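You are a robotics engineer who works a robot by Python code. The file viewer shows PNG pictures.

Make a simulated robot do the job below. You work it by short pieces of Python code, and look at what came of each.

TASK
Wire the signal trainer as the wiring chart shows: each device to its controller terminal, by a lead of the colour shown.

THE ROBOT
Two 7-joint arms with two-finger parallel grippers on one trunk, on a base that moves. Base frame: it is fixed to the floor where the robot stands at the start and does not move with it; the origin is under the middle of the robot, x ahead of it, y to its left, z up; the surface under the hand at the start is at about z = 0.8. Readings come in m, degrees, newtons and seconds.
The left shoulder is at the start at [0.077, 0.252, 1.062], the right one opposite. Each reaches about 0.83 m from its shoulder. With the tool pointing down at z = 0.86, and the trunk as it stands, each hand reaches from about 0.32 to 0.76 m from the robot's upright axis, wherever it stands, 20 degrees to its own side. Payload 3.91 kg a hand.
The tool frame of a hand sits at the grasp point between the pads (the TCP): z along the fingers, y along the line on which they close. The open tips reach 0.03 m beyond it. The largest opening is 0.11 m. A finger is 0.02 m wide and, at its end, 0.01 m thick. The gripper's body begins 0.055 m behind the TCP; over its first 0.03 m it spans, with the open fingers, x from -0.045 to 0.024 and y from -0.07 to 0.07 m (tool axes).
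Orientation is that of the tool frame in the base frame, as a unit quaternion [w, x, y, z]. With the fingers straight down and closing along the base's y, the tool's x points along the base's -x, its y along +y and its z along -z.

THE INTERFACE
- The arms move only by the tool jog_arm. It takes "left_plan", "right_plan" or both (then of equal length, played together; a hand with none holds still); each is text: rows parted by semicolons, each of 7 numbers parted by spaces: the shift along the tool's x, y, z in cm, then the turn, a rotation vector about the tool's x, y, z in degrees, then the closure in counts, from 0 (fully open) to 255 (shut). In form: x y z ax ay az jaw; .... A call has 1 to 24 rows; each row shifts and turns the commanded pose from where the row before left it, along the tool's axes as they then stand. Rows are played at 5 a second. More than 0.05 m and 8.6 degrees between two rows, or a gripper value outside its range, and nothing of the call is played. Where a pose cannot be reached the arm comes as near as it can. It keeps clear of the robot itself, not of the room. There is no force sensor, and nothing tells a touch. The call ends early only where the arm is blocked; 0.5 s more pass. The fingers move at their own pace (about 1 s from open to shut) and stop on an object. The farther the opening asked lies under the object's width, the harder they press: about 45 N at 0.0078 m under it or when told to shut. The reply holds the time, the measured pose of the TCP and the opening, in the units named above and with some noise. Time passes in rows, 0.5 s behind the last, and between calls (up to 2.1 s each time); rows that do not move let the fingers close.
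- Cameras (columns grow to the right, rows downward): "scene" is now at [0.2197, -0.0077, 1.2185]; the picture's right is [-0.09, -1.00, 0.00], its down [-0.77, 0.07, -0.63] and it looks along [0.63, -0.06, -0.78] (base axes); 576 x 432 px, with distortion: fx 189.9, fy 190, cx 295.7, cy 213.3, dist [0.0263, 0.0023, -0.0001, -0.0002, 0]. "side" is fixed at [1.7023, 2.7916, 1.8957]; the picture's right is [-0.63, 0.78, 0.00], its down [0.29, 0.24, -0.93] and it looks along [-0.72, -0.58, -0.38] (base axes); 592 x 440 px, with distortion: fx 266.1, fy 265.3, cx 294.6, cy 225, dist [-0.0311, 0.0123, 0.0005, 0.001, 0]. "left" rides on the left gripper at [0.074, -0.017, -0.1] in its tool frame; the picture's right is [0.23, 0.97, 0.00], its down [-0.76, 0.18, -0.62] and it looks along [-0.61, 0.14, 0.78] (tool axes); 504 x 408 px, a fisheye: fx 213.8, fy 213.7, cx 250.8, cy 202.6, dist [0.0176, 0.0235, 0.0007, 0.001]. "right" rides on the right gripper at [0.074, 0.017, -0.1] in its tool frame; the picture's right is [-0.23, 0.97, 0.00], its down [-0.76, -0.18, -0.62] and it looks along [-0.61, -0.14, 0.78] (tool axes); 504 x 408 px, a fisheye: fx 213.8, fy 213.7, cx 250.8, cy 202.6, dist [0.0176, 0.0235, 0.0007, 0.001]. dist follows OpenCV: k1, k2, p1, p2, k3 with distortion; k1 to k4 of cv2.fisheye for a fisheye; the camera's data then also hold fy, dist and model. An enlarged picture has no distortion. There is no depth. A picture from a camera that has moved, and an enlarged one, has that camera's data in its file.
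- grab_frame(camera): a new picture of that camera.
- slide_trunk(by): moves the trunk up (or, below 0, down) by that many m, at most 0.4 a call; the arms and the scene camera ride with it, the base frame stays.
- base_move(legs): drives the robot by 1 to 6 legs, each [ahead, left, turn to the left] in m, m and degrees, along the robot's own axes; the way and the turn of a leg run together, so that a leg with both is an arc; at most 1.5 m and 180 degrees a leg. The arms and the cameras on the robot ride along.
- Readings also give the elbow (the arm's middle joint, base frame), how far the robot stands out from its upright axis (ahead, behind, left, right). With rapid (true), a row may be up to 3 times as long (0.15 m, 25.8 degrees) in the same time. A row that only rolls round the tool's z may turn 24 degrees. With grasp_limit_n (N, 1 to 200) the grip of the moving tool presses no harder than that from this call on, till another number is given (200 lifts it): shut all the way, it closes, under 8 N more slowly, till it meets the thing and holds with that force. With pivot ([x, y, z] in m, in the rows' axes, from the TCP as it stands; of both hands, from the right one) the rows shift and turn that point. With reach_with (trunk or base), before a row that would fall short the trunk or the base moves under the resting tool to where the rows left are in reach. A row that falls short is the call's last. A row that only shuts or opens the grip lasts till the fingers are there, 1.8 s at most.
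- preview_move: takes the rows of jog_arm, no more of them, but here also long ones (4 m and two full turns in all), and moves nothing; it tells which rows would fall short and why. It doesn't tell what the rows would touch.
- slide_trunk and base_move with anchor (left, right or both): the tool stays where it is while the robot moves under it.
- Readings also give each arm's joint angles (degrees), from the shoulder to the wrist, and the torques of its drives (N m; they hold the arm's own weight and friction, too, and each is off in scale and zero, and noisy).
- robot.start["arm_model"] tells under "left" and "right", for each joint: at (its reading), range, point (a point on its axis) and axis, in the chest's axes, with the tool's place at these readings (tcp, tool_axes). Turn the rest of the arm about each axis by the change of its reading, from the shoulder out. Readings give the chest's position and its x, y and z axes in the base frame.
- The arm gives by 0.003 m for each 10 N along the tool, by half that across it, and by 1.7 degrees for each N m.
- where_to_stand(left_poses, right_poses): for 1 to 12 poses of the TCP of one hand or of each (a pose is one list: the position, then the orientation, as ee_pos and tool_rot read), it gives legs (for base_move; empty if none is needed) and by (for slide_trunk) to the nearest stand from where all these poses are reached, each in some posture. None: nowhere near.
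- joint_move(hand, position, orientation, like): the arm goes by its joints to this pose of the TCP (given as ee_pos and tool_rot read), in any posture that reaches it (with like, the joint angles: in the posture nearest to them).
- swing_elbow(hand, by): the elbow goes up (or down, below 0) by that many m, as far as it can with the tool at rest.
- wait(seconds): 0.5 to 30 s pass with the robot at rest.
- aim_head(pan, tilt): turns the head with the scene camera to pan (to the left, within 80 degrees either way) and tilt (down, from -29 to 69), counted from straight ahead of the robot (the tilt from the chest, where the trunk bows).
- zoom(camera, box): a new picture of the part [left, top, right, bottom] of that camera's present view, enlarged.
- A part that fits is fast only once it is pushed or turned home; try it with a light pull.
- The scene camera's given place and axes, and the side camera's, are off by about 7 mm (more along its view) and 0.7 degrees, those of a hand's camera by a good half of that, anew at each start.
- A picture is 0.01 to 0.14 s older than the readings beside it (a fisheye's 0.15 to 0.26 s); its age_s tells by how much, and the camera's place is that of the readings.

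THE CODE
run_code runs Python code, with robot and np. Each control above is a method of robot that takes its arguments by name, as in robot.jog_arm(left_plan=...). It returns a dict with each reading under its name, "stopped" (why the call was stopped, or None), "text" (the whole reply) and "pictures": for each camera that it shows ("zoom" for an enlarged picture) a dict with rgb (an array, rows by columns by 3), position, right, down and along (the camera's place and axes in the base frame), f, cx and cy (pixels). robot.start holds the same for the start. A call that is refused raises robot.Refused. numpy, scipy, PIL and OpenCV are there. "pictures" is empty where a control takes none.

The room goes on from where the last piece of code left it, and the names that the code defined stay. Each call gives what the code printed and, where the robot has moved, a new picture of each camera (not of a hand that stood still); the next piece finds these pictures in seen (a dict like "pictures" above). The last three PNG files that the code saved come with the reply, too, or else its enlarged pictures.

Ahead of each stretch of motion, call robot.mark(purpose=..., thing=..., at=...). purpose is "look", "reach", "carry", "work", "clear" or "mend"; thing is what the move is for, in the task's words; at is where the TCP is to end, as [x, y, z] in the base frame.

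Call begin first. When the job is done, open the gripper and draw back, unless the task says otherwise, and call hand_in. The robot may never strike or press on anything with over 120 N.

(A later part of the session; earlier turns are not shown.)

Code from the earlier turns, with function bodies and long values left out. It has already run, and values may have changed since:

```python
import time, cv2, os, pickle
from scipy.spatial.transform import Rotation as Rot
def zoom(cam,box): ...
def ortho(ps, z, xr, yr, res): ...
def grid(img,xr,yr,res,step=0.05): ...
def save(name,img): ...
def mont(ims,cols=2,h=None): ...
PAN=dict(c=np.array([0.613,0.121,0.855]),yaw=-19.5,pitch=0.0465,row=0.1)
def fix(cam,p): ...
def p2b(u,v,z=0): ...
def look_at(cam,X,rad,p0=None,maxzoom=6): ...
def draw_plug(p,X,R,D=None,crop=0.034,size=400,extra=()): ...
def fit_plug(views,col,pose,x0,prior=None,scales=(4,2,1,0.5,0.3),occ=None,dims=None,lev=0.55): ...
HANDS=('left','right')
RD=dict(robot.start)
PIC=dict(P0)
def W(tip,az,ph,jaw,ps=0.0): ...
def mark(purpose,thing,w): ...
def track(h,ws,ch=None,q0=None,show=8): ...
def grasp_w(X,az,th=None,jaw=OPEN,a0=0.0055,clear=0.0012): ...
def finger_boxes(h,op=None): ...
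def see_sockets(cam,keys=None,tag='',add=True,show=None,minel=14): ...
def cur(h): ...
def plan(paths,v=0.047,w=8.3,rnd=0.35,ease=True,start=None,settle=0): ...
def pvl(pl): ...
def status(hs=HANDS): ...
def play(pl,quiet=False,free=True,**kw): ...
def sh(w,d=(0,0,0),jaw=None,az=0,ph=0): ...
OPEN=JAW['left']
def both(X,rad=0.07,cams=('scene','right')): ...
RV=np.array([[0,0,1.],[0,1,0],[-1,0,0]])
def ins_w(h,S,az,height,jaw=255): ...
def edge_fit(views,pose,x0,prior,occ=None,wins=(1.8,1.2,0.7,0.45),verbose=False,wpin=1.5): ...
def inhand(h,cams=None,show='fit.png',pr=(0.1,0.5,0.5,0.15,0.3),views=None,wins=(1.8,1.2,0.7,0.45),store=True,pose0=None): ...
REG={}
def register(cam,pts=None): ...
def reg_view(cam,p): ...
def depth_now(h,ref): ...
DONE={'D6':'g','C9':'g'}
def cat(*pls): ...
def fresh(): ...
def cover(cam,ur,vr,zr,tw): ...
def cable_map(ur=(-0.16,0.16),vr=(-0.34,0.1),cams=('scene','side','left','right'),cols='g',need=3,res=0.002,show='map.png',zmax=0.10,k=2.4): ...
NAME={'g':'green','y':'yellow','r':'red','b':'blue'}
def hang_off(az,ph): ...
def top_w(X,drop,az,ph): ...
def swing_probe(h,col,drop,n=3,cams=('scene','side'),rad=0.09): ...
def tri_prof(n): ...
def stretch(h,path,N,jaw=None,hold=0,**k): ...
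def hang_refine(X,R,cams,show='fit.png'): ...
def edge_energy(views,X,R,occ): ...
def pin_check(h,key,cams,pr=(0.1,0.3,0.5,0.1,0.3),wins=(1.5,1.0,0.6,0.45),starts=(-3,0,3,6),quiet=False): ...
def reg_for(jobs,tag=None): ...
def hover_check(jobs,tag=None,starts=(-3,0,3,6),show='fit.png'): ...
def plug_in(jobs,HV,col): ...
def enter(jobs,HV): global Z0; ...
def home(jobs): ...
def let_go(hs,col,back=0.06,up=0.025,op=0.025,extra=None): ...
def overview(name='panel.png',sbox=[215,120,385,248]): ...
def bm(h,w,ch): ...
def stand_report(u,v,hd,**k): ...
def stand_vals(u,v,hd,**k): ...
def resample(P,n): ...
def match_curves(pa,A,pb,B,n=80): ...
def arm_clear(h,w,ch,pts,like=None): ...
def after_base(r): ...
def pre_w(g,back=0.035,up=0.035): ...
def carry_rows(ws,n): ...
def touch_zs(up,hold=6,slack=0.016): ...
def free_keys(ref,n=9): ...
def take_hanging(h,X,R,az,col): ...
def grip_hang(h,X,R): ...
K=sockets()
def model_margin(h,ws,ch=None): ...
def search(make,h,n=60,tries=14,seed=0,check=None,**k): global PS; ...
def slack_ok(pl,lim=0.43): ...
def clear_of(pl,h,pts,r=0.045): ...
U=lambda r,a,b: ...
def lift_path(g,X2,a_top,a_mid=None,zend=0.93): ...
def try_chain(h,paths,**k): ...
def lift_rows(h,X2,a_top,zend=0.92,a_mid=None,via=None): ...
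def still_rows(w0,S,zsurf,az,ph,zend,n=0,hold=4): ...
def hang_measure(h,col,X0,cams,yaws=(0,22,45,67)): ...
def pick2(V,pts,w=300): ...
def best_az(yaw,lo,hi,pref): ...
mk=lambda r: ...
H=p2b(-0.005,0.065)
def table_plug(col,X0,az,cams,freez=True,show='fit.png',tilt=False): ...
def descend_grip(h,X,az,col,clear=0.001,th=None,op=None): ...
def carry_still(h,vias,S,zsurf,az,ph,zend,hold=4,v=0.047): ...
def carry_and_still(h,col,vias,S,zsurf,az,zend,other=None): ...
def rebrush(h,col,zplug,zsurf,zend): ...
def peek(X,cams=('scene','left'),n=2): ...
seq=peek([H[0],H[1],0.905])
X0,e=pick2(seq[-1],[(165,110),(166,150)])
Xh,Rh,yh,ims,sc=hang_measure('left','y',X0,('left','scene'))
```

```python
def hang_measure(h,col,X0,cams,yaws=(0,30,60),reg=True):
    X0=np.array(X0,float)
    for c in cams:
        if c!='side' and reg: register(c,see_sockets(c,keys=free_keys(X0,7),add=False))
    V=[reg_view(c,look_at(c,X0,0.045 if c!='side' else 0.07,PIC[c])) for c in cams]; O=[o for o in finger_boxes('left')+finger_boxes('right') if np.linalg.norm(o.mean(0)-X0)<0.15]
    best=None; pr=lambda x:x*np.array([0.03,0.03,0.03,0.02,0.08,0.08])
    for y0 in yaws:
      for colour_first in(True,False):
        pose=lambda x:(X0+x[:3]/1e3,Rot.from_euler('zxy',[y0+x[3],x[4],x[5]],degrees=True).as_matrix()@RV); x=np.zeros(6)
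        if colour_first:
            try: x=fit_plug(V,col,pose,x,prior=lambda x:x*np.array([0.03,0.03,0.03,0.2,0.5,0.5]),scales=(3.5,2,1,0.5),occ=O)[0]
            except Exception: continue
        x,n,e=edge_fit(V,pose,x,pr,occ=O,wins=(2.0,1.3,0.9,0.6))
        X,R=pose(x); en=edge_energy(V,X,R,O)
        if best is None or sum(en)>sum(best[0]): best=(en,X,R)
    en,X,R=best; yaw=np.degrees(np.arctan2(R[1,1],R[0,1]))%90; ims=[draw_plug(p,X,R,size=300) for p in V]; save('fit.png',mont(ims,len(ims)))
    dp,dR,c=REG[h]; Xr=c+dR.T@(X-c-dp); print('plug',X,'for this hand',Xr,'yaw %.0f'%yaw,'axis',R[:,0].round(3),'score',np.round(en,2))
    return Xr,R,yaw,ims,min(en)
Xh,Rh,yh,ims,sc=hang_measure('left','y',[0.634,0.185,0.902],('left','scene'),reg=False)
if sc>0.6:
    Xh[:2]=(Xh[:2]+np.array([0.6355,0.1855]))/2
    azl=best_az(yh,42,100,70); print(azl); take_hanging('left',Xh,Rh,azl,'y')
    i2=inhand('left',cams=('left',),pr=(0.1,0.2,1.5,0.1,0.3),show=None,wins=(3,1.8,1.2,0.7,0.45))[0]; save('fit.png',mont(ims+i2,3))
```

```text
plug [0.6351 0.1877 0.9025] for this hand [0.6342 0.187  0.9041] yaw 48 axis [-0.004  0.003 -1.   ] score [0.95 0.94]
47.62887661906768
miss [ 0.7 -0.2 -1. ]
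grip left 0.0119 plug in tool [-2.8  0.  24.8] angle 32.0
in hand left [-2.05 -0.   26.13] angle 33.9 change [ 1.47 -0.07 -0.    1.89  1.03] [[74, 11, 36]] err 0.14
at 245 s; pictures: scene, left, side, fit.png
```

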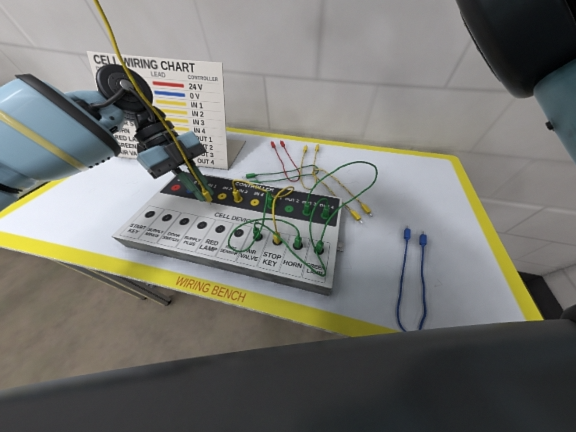

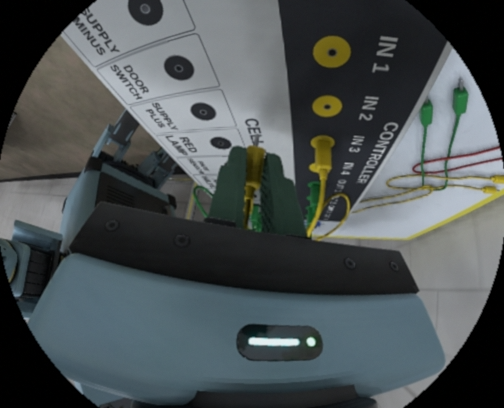

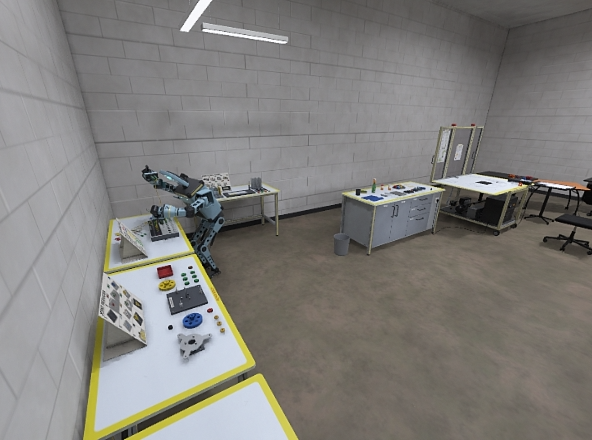

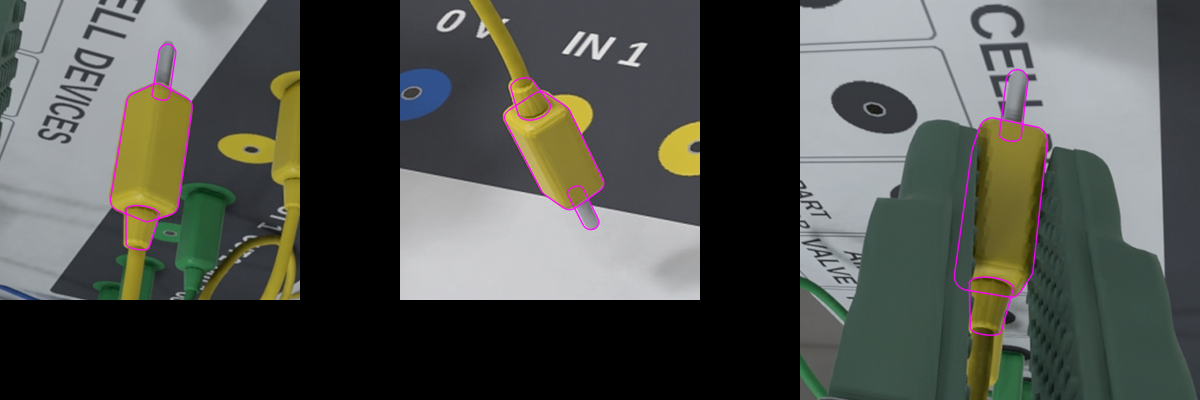

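```python
wl=ins_w('left',K['C2'],70,0.009); wr=ins_w('right',K['D5'],230,0.009); l0=cur('left')
LP=[sh(l0*0.6+wl*0.4,[0,0,0.006]),sh(l0*0.2+wl*0.8,[0,0,0.01]),sh(wl,[0,0,0.008]),wl]
mk=lambda r:{'left':LP,'right':[W([U(r,.60,.68),U(r,.04,.17),U(r,1.13,1.26)],U(r,98,128),U(r,35,62),255),W([U(r,.55,.62),U(r,.02,.11),U(r,1.04,1.10)],U(r,160,200),U(r,-20,8),255),sh(wr,[0.012,0.008,0.095],az=-6),wr]}
pl=search(mk,'right',check=lambda pl:slack_ok(pl,0.44),settle=2)
if pl:
    mark('carry','yellow lead to IN 1 and PART SENSOR',wr); play(pl)
    jobs={'left':('C2',('left','scene')),'right':('D5',('right','left'))}
    HV=hover_check(jobs,starts=(-3,0,3))
```

```text
try 0 of 60 rows 27 margin 8
    [  0.63   0.07   1.14 115.41  43.06   0.   255.  ]
    [  0.6    0.04   1.1  174.6  -17.05   0.   255.  ]
    [  0.57   0.12   0.98 224.   -32.    -0.   255.  ]
    [  0.56   0.12   0.88 230.   -32.    -0.   255.  ]
left tip [0.7002 0.2184 0.8828] ang [ 69.88 -33.52  -1.08] open 0.0119 q [114, 37, -73, 65, -68, 92, 99] elbow z 1.0311
right tip [0.5588 0.1165 0.8813] ang [230.11 -31.79  -0.02] open 0.0117 q [128, 13, -94, 112, 68, -66, 56] elbow z 1.0894
t 250.9 chest [0.1541, 0.0154, 1.0711] base [0.0995, 0.0145, -0.1]
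left miss mm [-1.6  0.1 -0.5] deg [-0.12  0.39 -0.05] off [-0.1  2.2 -0.3]
right miss mm [-0.  -0.3  0.6] deg [ 0.11  0.21 -0.02] off [-0.9  2.3  0.8]
left sees 6 sockets, mean offset mm [-1.54 -1.4 ] spread [0.09 0.18]
left registered: shift [ 1.38  1.04 -0.06] turn [ 0.04 -0.03 -0.05]
right sees 6 sockets, mean offset mm [1.75 0.64] spread [0.33 0.16]
right registered: shift [-1.17 -0.61 -0.25] turn [0.08 0.07 0.01]
scene sees 5 sockets, mean offset mm [ 0.04 -0.09] spread [0.02 0.06]
scene registered: shift [ 0.01  0.02 -0.02] turn [-0.   -0.    0.02]
   start 0 score 1.66 [0.79 0.87] in tool [-1.91 -0.02 26.31] angle 32.5
left C2 pin - socket mm [-0.22  0.65  8.17] axis [ 0.001 -0.019 -1.   ]
   start -3 score 1.48 [0.79 0.71] in tool [-7.49 -0.32 28.17] angle 34.1
right D5 pin - socket mm [-0.92 -0.14  8.03] axis [-0.039 -0.021 -0.999]
at 252 s; pictures: scene, right, left, side, fit.png
```

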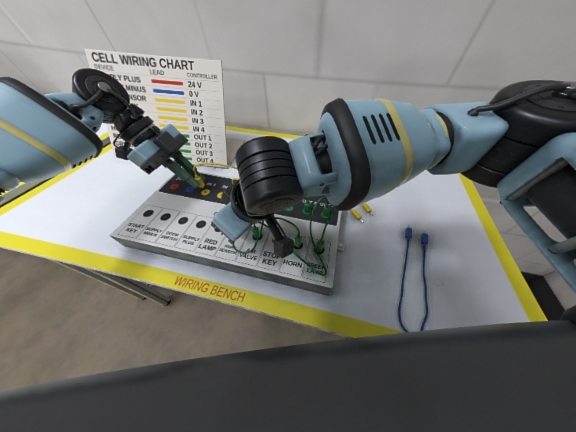

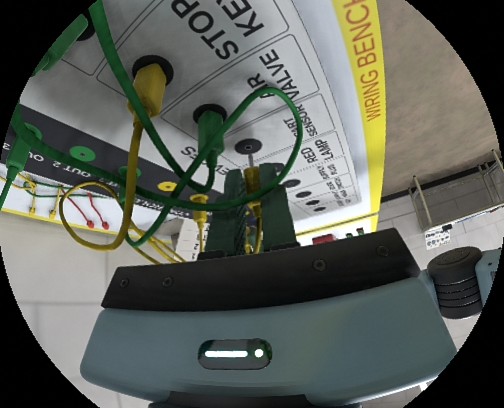

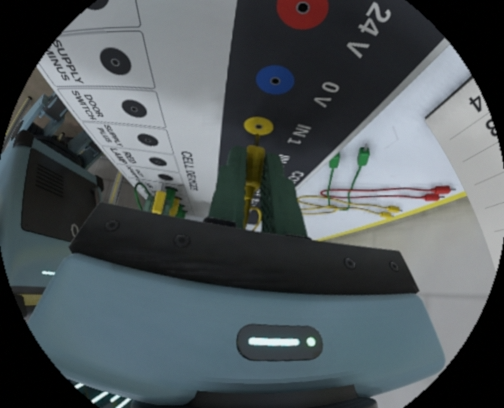

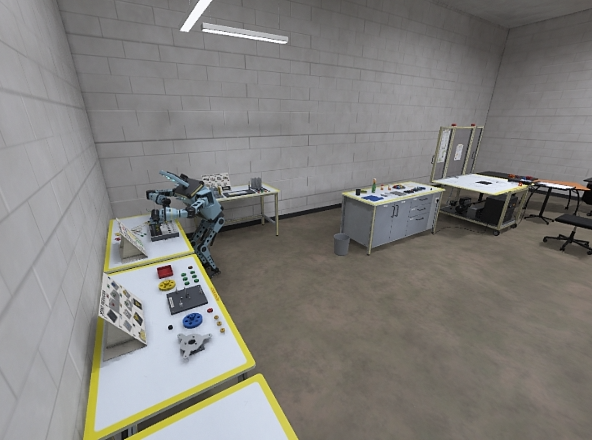

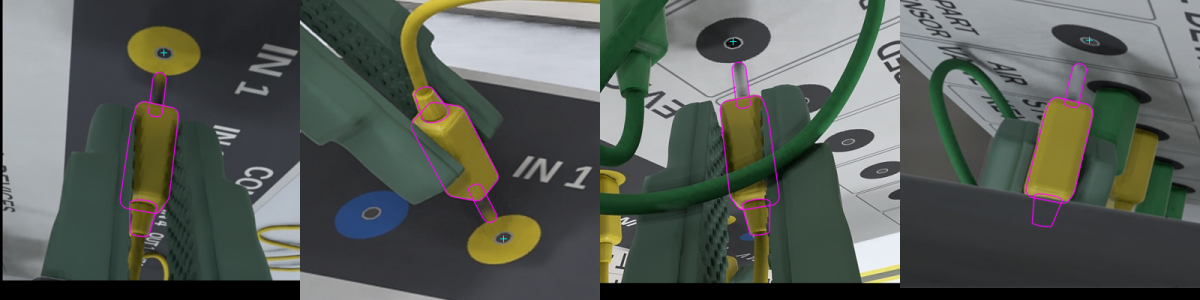

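```python
plug_in(jobs,HV,'y')
```

```text
left sees 6 sockets, mean offset mm [-0.68 -1.44] spread [0.27 0.21]
left registered: shift [ 0.22  0.9  -0.43] turn [-0.02 -0.04 -0.03]
right sees 6 sockets, mean offset mm [2.4  2.53] spread [0.37 1.5 ]
right registered: shift [-0.38 -0.43 -0.97] turn [-0.06  0.01 -0.01]
scene sees 6 sockets, mean offset mm [ 0.08 -0.03] spread [0.02 0.06]
scene registered: shift [-0.05 -0.12  0.02] turn [0.01 0.   0.01]
   start 0 score 1.66 [0.82 0.84] in tool [-1.96 -0.   26.36] angle 32.6
left C2 pin - socket mm [ 0.88 -0.3   2.61] axis [ 0.002 -0.003 -1.   ]
   start 0 score 1.46 [0.78 0.69] in tool [-7.26 -0.26 28.13] angle 34.2
right D5 pin - socket mm [0.93 0.12 2.71] axis [ 0.006 -0.002 -1.   ]
entered {'left': np.float64(4.98), 'right': np.float64(5.08)} {'left': array([-0.06,  0.21]), 'right': array([-0.24, -0.46])}
pushed {'left': np.float64(13.74), 'right': np.float64(13.84)}
left sees 6 sockets, mean offset mm [-0.93 -1.02] spread [0.43 0.5 ]
left registered: shift [ 0.23  0.3  -0.3 ] turn [ 0.   -0.11 -0.05]
right sees 4 sockets, mean offset mm [1.14 0.88] spread [0.4  0.53]
right registered: shift [-0.05 -0.16 -0.42] turn [ 0.03  0.03 -0.03]
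scene sees 6 sockets, mean offset mm [ 0.   -0.05] spread [0.07 0.06]
scene registered: shift [ 0.13 -0.09  0.06] turn [0.   0.01 0.02]
left C2 front face - socket mm [0.06 0.03 0.05] change [ 0.19  0.27  0.25 -0.57 -0.22  0.08] err 0.09
right D5 front face - socket mm [-0.29 -0.43  0.44] change [-0.21 -0.12  0.05 -0.26  0.23 -0.32] err 0.09
at 255 s; pictures: scene, right, left, side, hover.png, fit.png
```

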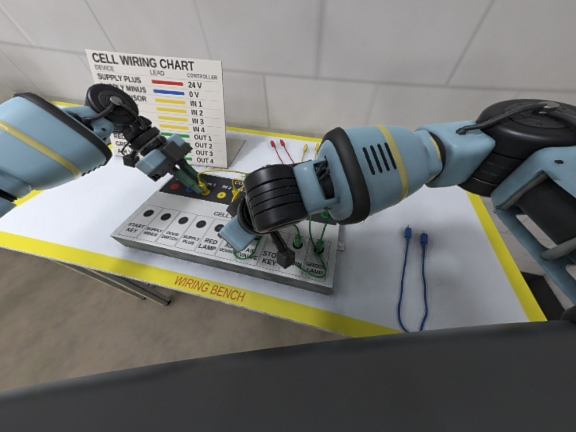

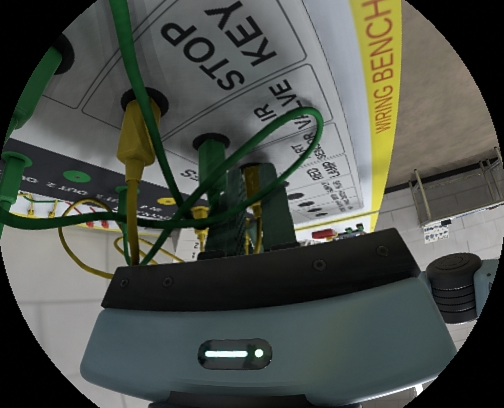

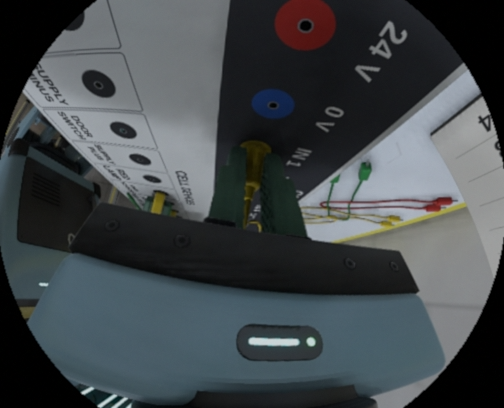

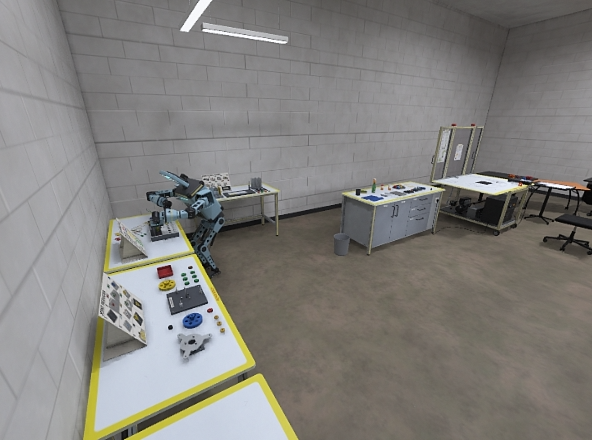

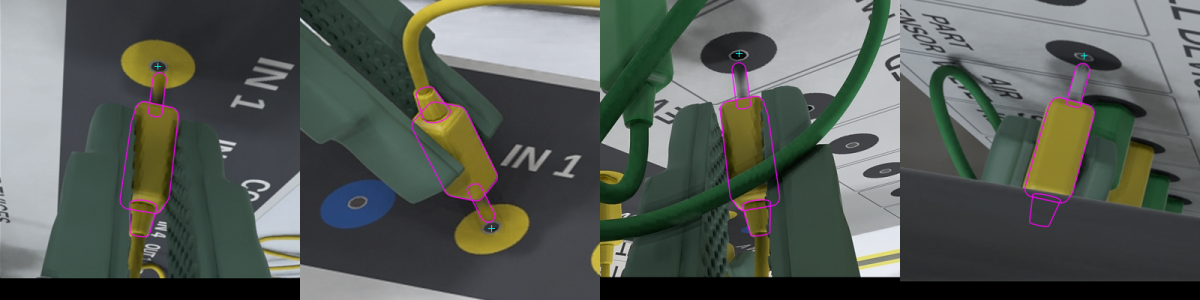

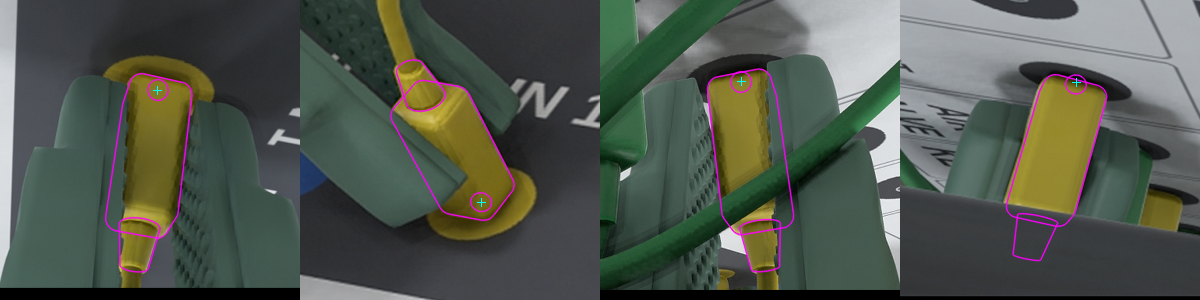

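```python
DONE.update(C2='y',D5='y')
let_go(HANDS,'y',back=0.06,up=0.02,op=0.023,extra={'left':[0.0,0.04,0.05],'right':[0.0,-0.10,0.11]})
OV=overview(sbox=[150,125,385,285])
```

```text
left tip [0.7106 0.2878 0.9814] ang [ 69.93 -32.79  -0.64] open 0.023 q [125, 37, -72, 51, -67, 107, 93] elbow z 1.0825
right tip [ 0.5349 -0.0085  1.0384] ang [230.26 -34.43   0.91] open 0.0229 q [141, 35, -78, 125, 91, -75, 45] elbow z 1.1563
t 257.7 chest [0.1562, 0.0158, 1.0683] base [0.0995, 0.0145, -0.1]
left miss mm [-1.4 -0.5 -0.2] deg [ 0.08 -0.1   0.17] off [-0.8  2.5 -0.9]
right miss mm [-0.7  0.6 -1.3] deg [ 0.16 -0.05  0.  ] off [-0.2  1.5  0.5]
at 258 s; pictures: scene, right, left, side, panel.png
```

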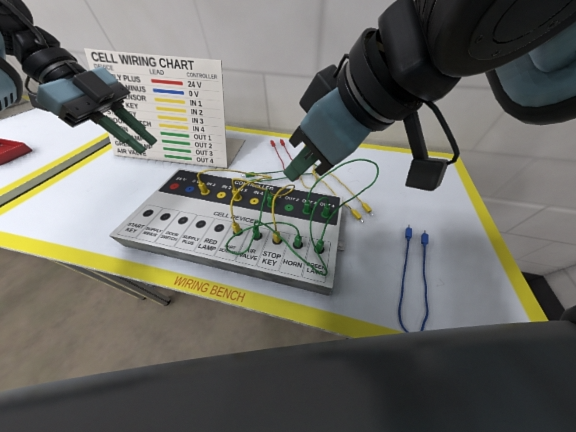

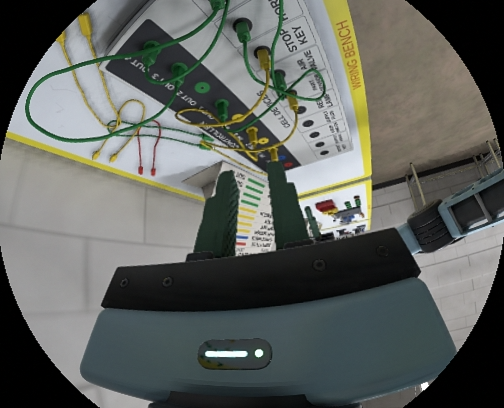

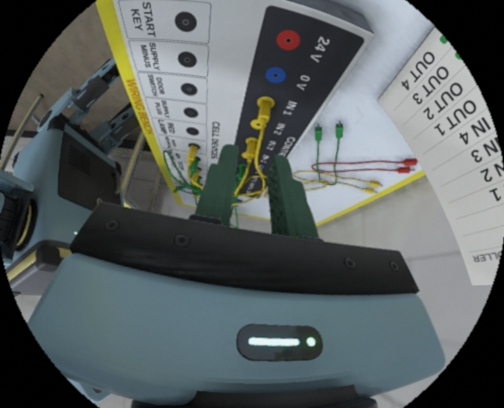

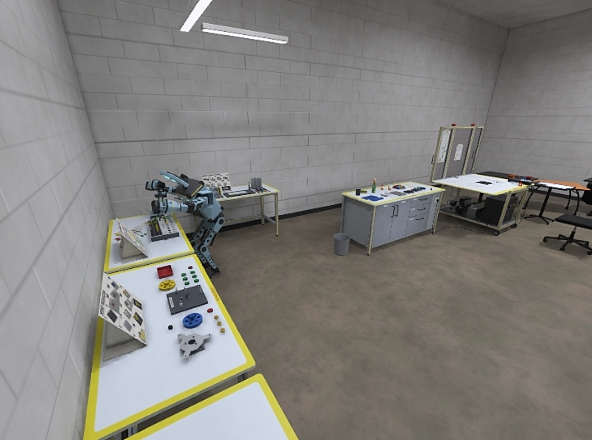

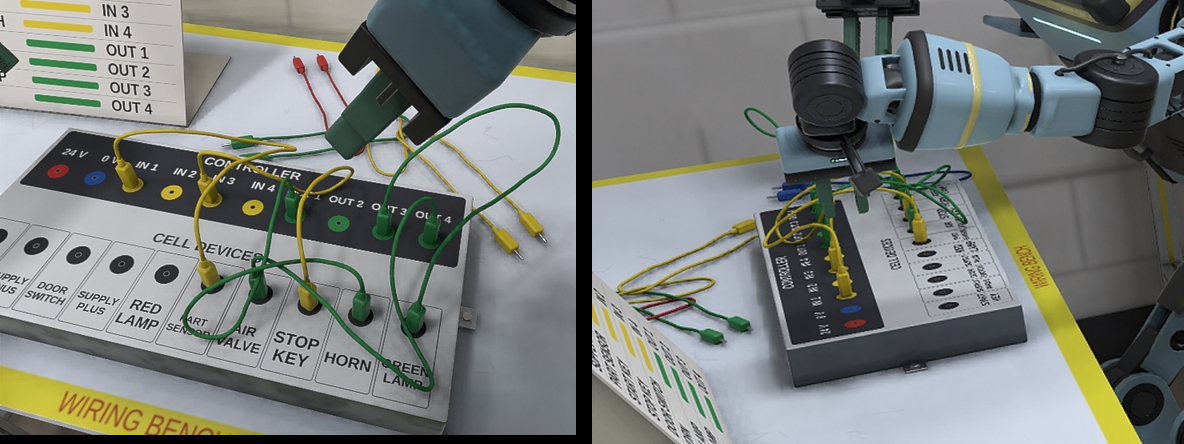

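```python
T=p2b(-0.43,-0.11); b=RD['robot x, y, heading']; print(T)
mark('reach','plug of a green lead',grasp_w(np.array([0.824,0.113,0.8075]),97))
r=robot.base_move(legs=[[round(T[0]-b[0],3),round(T[1]-b[1],3),2.0]]); after_base(r)
register('scene',see_sockets('scene',keys=[k for k in K if k not in DONE],add=False))
xr=(0.58,1.06); yr=(-0.30,0.22)
TSn=[fix('scene',p) for p in cover('scene',(0.13,0.47),(-0.36,0.14),(0.80,0.82),75)]
save('far.png',grid(ortho(TSn,0.806,xr,yr,0.00055),xr,yr,0.00055))
```

```text
[0.1737 0.1638 0.    ]
left tip [0.7719 0.4619 0.9814] ang [ 72.07 -32.7   -0.64] open 0.023 q [125, 37, -72, 51, -67, 107, 94] elbow z 1.0824
right tip [0.6074 0.1572 1.0369] ang [232.43 -34.36   1.03] open 0.0229 q [141, 35, -78, 125, 91, -75, 45] elbow z 1.1555
t 259.9 chest [0.2265, 0.1665, 1.0688] base [0.1667, 0.1637, 2.6]
scene sees 10 sockets, mean offset mm [0.19 0.05] spread [0.02 0.07]
scene registered: shift [-0.14 -0.03 -0.2 ] turn [ 0.   -0.01 -0.  ]
at 260 s; pictures: scene, right, left, side, far.png
```

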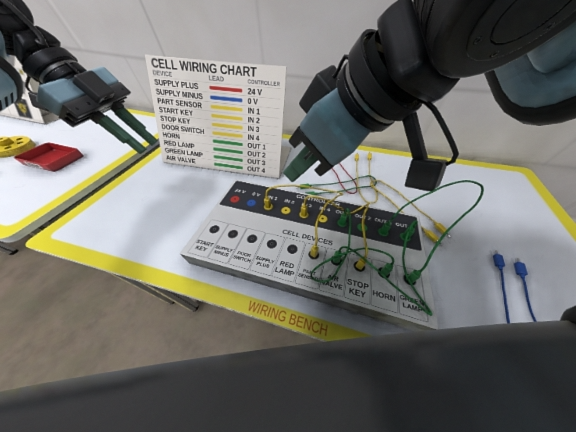

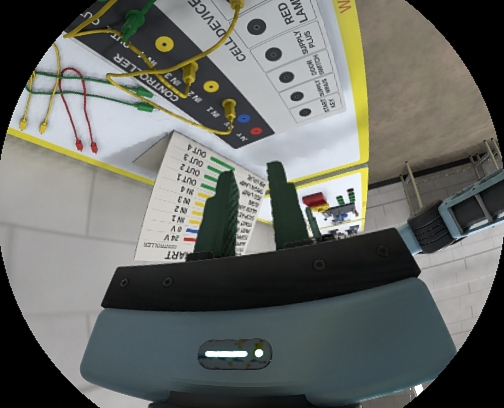

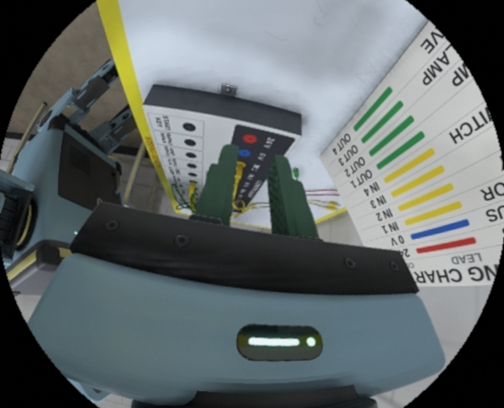

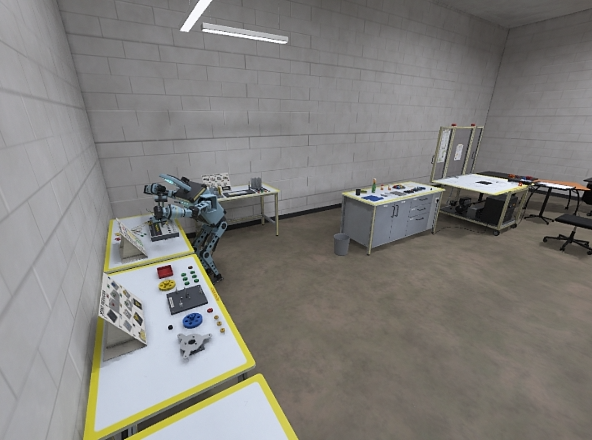

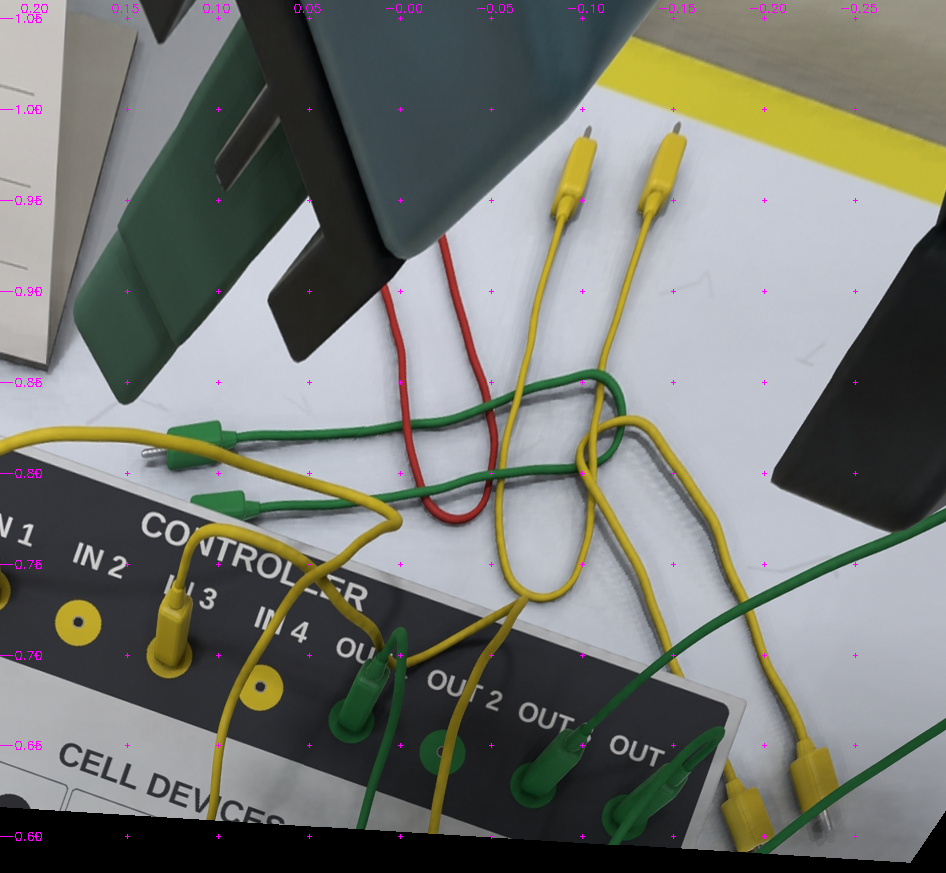

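```python
X,az=np.array([0.8165,0.113,0.8075]),97.0
g=grasp_w(X,az,th=57,jaw=OPEN); pre=pre_w(g,0.025,0.04)
tailp=[g,g]+lift_path(g,[0.785,0.11],70,zend=0.96)
mk=lambda r:{'right':[W([U(r,.66,.72),U(r,.08,.14),U(r,1.01,1.06)],U(r,170,195),U(r,-15,5),OPEN),W([U(r,.76,.80),U(r,.05,.10),U(r,0.94,0.99)],U(r,112,130),U(r,28,45),OPEN),pre]}
pl=search(mk,'right',n=30,settle=2)
if pl:
    for at in(55,70,85): print(at,pvl({'right':np.vstack([pl['right'],plan({'right':[g,g]+lift_path(g,[0.785,0.11],at,zend=0.96)},start={'right':pre})['right']])})[:160])
    track('right',pl['right'],show=3)
```

```text
try 0 of 30 rows 23 margin 14
    [  0.71   0.08   1.05 170.84  -0.41   0.   192.  ]
    [  0.77   0.09   0.97 117.39  35.19   0.   192.  ]
    [  0.82   0.09   0.85  97.    57.     0.   192.  ]
55 every row is in reach
70 every row is in reach
85 right hand would fall short: row 24 (row 24: the arm is stretched; short by 0.02 m and 1.0 degrees; the last pose is in reach with the trunk moved by 0.05 m; wi
    ([142, 34, -78, 123, 92, -78, 47], [0.53, -0.24, 1.16], 20, 4)
    ([149, 23, -91, 87, 110, -99, 69], [0.54, -0.17, 1.2], 16, 10)
    ([139, 20, -98, 59, 131, -95, 93], [0.57, -0.16, 1.15], 19, 6)
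    ([114, 29, -91, 55, 144, -68, 95], [0.56, -0.21, 1.01], 19, 0)
    ([114, 29, -91, 55, 144, -68, 95], [0.56, -0.21, 1.01], 19, 0)
at 260 s; pictures: scene, side
```

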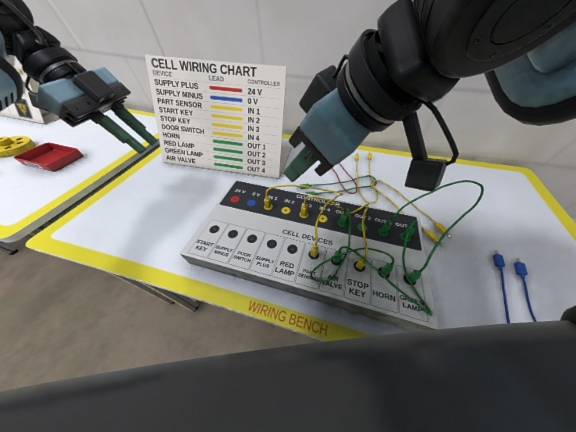

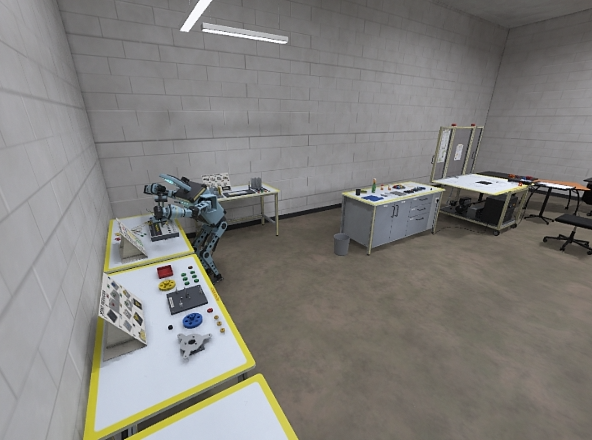

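```python
import inspect
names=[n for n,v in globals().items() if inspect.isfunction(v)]
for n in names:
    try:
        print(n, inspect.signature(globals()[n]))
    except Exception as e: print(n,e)
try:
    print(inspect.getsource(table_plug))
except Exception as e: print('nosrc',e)
print(type(pl), pl if not isinstance(pl,dict) else {k:np.shape(v) for k,v in pl.items()})
```

```text
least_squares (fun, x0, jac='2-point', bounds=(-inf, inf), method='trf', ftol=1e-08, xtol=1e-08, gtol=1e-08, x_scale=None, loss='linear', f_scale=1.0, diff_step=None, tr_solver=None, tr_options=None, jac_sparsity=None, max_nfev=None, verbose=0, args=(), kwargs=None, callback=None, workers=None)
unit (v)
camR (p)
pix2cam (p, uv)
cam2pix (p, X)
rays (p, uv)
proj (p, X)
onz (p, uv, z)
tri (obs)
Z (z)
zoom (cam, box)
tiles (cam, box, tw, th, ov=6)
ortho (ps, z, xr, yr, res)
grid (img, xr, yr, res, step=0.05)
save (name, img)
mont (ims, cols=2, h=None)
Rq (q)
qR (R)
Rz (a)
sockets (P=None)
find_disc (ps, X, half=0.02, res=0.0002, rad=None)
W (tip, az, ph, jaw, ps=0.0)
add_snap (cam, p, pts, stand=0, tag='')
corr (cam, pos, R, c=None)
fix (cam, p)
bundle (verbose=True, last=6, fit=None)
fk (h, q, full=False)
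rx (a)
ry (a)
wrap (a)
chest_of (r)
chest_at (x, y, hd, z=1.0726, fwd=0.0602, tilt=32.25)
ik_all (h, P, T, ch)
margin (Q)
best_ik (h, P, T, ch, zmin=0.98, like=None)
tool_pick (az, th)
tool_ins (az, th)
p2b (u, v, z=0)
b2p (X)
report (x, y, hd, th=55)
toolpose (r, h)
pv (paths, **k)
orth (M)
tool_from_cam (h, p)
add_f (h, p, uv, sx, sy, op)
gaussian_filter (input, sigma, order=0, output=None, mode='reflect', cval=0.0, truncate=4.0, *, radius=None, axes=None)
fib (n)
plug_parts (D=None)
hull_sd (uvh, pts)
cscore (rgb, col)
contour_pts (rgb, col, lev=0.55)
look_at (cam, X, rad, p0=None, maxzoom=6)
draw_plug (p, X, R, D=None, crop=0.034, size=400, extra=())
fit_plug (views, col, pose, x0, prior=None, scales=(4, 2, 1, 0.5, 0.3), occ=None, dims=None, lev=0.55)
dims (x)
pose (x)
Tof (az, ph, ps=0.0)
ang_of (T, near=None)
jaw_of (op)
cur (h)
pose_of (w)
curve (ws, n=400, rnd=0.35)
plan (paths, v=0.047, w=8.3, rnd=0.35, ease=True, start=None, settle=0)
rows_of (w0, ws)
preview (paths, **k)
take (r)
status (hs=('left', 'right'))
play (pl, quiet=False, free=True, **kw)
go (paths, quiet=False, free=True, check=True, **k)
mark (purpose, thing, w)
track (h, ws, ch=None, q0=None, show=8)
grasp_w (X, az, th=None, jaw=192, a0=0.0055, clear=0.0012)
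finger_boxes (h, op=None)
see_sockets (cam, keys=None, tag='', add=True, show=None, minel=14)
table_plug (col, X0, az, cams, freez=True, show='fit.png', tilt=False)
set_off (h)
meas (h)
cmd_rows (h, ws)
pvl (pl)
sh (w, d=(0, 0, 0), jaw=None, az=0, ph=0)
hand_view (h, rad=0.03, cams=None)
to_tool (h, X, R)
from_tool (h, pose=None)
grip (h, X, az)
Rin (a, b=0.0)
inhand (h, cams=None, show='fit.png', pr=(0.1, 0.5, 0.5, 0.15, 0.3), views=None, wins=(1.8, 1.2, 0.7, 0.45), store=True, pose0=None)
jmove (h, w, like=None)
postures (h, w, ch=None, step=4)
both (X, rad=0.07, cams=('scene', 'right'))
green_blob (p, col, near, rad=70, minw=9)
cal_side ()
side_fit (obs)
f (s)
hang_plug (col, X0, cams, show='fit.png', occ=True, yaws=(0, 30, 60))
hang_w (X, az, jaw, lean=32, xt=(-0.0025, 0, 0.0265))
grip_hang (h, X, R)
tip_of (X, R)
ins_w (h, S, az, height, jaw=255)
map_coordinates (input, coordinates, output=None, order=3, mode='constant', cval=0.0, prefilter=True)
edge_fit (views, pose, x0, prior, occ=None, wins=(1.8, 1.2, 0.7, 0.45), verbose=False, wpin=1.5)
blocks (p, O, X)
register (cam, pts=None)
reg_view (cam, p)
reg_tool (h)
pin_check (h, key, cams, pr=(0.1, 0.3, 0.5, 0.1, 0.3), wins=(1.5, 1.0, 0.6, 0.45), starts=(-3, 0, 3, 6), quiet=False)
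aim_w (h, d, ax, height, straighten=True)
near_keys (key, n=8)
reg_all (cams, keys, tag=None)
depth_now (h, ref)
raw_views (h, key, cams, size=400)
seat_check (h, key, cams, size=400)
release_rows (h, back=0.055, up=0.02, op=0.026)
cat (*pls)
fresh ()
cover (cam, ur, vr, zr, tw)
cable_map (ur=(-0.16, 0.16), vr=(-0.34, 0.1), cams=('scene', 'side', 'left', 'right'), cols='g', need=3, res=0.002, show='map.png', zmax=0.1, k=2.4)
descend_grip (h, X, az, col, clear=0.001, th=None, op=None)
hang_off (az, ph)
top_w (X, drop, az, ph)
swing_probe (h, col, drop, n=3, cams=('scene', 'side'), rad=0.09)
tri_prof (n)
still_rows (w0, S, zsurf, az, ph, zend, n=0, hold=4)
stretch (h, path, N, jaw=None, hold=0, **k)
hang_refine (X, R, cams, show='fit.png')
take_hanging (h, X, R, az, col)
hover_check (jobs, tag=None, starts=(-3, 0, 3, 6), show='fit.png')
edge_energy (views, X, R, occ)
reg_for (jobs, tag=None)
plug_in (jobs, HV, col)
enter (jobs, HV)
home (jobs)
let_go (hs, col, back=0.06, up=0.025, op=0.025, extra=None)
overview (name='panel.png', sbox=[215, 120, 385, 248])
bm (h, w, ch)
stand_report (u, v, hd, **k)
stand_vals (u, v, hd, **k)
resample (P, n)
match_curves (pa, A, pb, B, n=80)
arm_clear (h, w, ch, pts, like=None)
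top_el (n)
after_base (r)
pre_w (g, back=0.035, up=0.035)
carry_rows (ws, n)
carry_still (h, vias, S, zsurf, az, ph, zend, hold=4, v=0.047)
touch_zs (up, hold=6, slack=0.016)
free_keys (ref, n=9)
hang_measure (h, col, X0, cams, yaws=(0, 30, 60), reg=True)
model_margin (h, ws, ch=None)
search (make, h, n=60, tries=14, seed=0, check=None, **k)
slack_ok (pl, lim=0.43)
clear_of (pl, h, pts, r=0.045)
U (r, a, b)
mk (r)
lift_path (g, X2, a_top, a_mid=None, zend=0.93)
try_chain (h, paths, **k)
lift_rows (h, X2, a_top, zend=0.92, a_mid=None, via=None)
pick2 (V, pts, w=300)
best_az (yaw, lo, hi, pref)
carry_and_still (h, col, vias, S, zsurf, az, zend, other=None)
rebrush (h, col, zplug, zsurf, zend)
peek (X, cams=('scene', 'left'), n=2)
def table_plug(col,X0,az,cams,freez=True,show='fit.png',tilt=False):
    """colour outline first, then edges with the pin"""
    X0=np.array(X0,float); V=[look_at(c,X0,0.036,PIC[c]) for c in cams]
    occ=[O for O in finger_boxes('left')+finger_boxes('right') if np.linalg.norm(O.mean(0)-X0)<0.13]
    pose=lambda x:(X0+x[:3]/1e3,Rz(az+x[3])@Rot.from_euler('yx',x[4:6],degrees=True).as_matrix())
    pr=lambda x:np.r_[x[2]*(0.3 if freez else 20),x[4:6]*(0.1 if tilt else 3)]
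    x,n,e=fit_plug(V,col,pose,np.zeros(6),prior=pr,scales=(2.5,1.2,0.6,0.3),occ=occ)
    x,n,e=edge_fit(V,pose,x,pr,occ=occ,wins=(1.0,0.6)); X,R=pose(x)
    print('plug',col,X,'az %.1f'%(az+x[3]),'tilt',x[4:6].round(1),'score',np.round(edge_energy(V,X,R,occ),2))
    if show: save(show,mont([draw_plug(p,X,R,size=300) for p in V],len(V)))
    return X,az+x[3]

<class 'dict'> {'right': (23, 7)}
at 260 s; pictures: none, as the robot has not moved
```

```python
a=robot.grab_frame(camera='scene')['pictures']['scene']; b=robot.grab_frame(camera='side')['pictures']['side']
save('a.png',cv2.resize(a['rgb'],None,fx=2,fy=2,interpolation=cv2.INTER_CUBIC))
z=zoom('side',[100,170,220,260]); save('b.png',z['rgb'])
z=zoom('scene',[200,90,480,300]); save('c.png',z['rgb'])
status()
```

```text
left tip [0.7719 0.4619 0.9814] ang [ 72.07 -32.7   -0.64] open 0.023 q [125, 37, -72, 51, -67, 107, 94] elbow z 1.0824
right tip [0.6074 0.1572 1.0369] ang [232.43 -34.36   1.03] open 0.0229 q [141, 35, -78, 125, 91, -75, 45] elbow z 1.1555
t 259.9 chest [0.2265, 0.1665, 1.0688] base [0.1667, 0.1637, 2.6]
at 260 s; pictures: a.png, b.png, c.png
```

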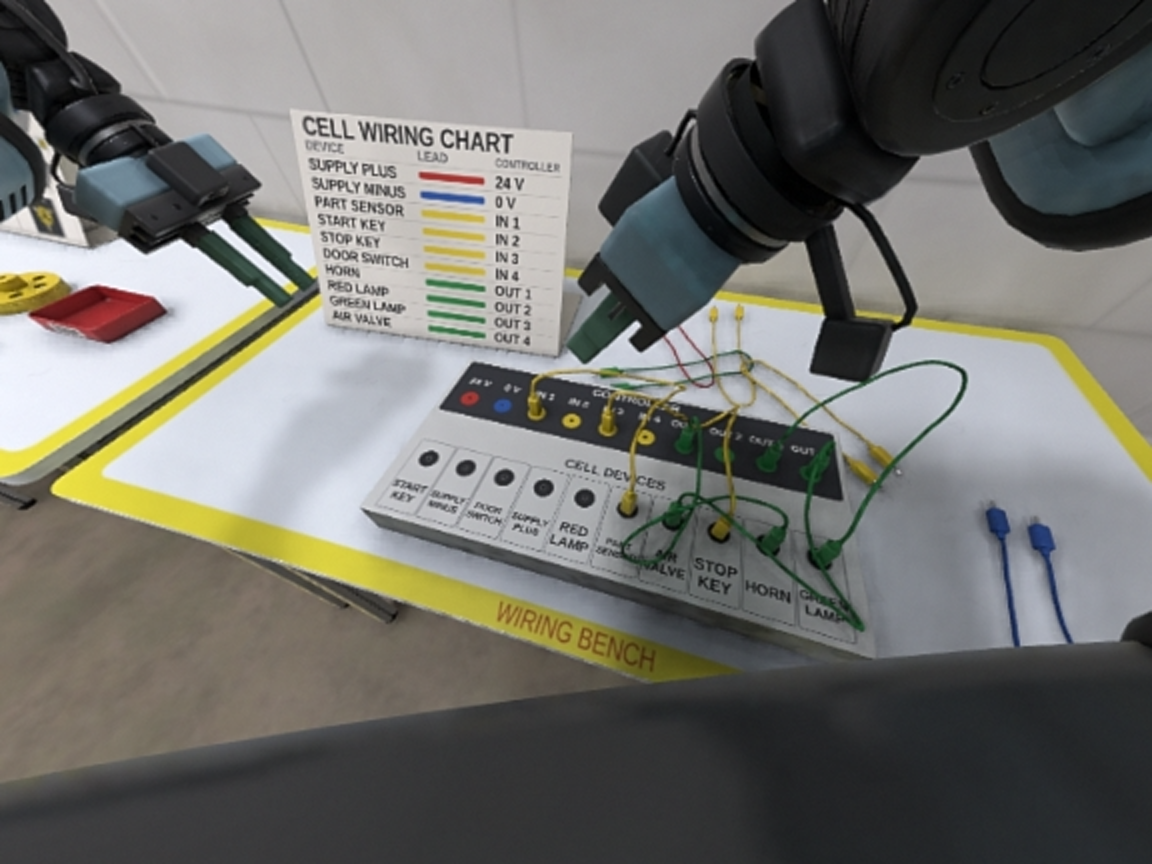

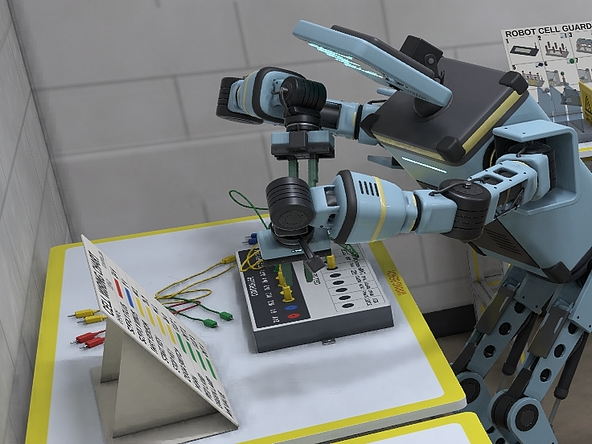

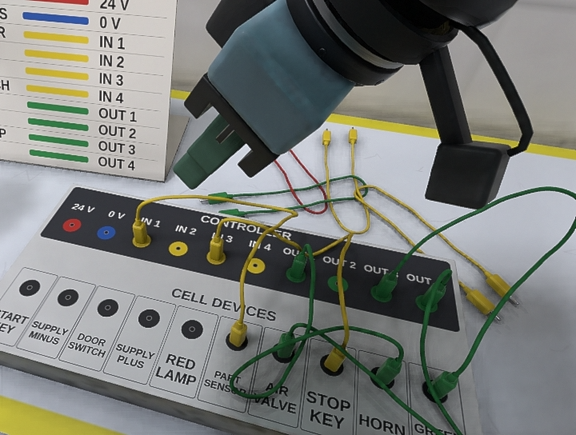

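```python
print(X,az,g.round(3),pre.round(3)); print(pl['right'][::3].round(3)); print(pvl(pl)); track('right',pl['right'])
z=zoom('scene',[295,145,405,230]); save('c.png',z['rgb'])
z=zoom('side',[112,215,172,260]); save('b.png',z['rgb'])
```

```text
[0.8165 0.113  0.8075] 97.0 [  0.816   0.118   0.811  97.     57.      0.    192.   ] [  0.819   0.094   0.851  97.     57.      0.    192.   ]
[[  0.613   0.153   1.038 228.851 -32.386   0.974 192.   ]
 [  0.649   0.126   1.043 207.366 -20.542   0.613 192.   ]
 [  0.684   0.1     1.048 185.846  -8.629   0.259 192.   ]
 [  0.714   0.085   1.039 164.659   3.973   0.039 192.   ]
 [  0.738   0.087   1.01  144.     17.468   0.    192.   ]
 [  0.762   0.091   0.973 123.652  31.427   0.    192.   ]
 [  0.797   0.093   0.899 105.427  47.986   0.    192.   ]
 [  0.819   0.094   0.851  97.     57.      0.    192.   ]]
every row is in reach
    ([142, 34, -78, 123, 92, -78, 47], [0.53, -0.24, 1.16], 20, 4)
    ([148, 31, -84, 115, 98, -83, 55], [0.53, -0.22, 1.19], 21, 8)
    ([147, 27, -84, 105, 101, -93, 61], [0.54, -0.2, 1.19], 22, 8)
    ([146, 24, -86, 93, 105, -99, 67], [0.54, -0.18, 1.19], 15, 7)
    ([148, 21, -92, 81, 113, -100, 72], [0.55, -0.17, 1.2], 14, 7)
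    ([147, 19, -96, 71, 119, -101, 78], [0.55, -0.16, 1.19], 13, 7)
    ([145, 18, -101, 63, 128, -99, 84], [0.56, -0.15, 1.18], 16, 7)
    ([139, 20, -98, 59, 131, -95, 93], [0.57, -0.16, 1.15], 19, 6)
    ([133, 24, -96, 59, 135, -87, 100], [0.57, -0.18, 1.11], 28, 7)
    ([123, 28, -93, 58, 138, -76, 100], [0.57, -0.2, 1.06], 25, 8)
    ([114, 29, -91, 55, 144, -68, 95], [0.56, -0.21, 1.01], 19, 5)
    ([114, 29, -91, 55, 144, -68, 95], [0.56, -0.21, 1.01], 19, 0)
    ([114, 29, -91, 55, 144, -68, 95], [0.56, -0.21, 1.01], 19, 0)
at 260 s; pictures: scene, side, c.png, b.png
```

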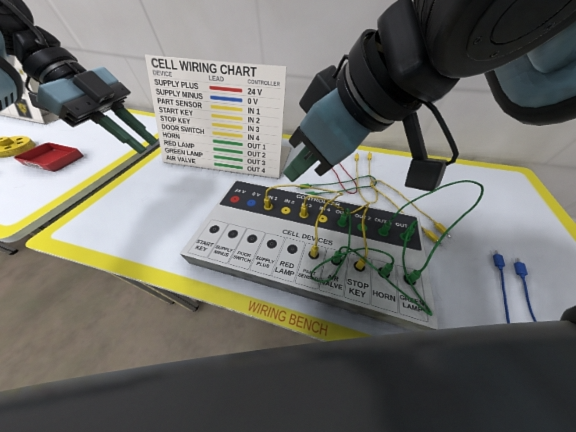

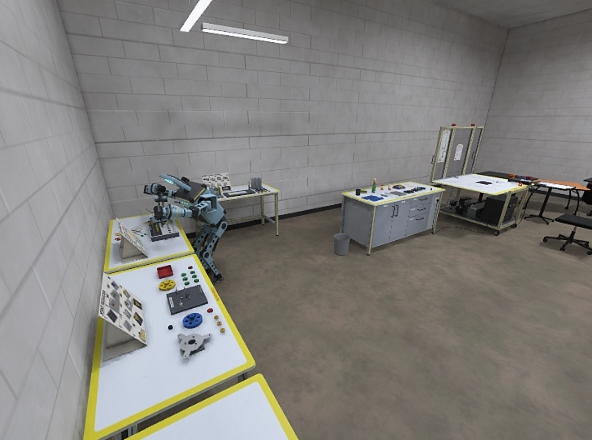

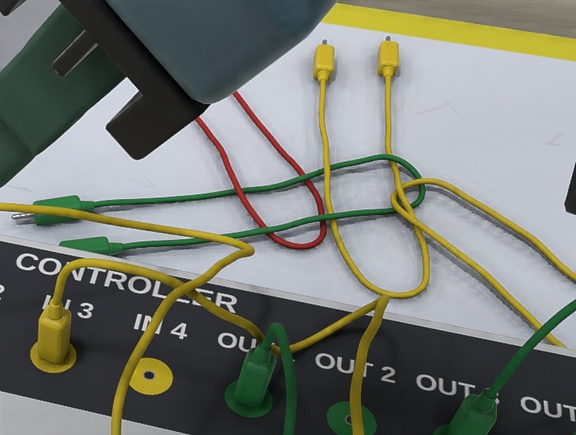

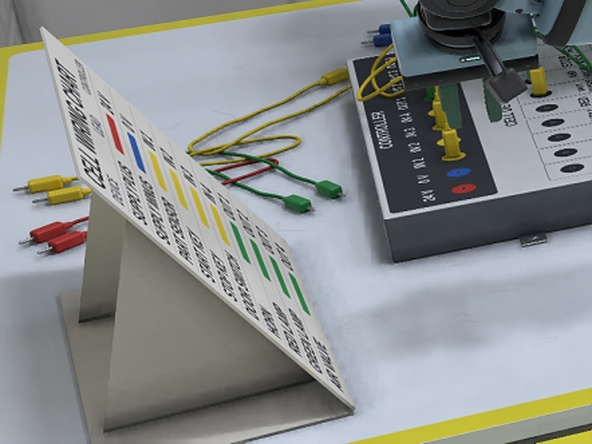

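```python
mark('reach','plug of a green lead',g); play(pl)
X,az=table_plug('g',X,az,('right',),freez=False)
```

```text
right tip [0.8167 0.0908 0.8514] ang [96.85 57.09  0.31] open 0.0277 q [110, 30, -81, 57, 136, -70, 99] elbow z 0.9943
t 264.8 chest [0.2266, 0.1673, 1.0663] base [0.1668, 0.164, 2.6]
right miss mm [-2.2 -2.9  0.7] deg [-0.15  0.09  0.31] off [ 0.7  2.1 -0.5]
plug g [0.82   0.1128 0.8075] az 98.8 tilt [-0. -0.] score [0.91]
at 265 s; pictures: scene, right, side, fit.png
```

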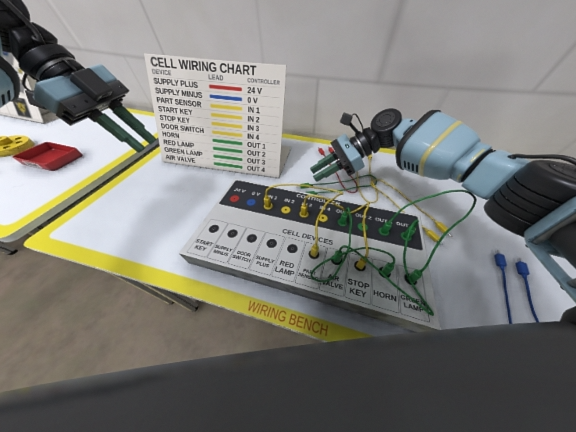

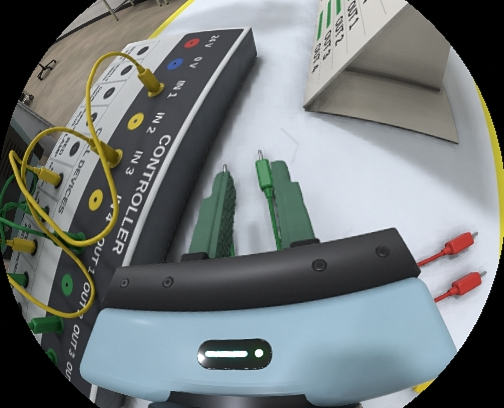

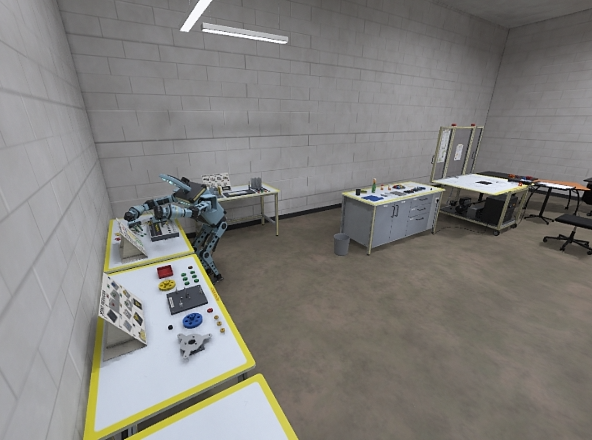

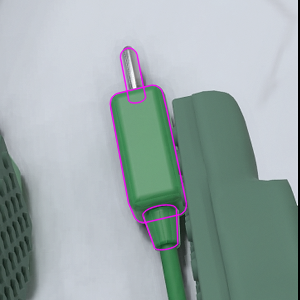

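```python
print(RD['right_elbow']); overview(sbox=[330,110,560,300])
X2,az2=table_plug('g',X,az,('right','scene'),freez=True)
```

```text
[0.5559, -0.2164, 0.9943]
plug g [0.82   0.113  0.8071] az 98.7 tilt [-0. -0.] score [0.91 0.79]
at 265 s; pictures: panel.png, fit.png
```

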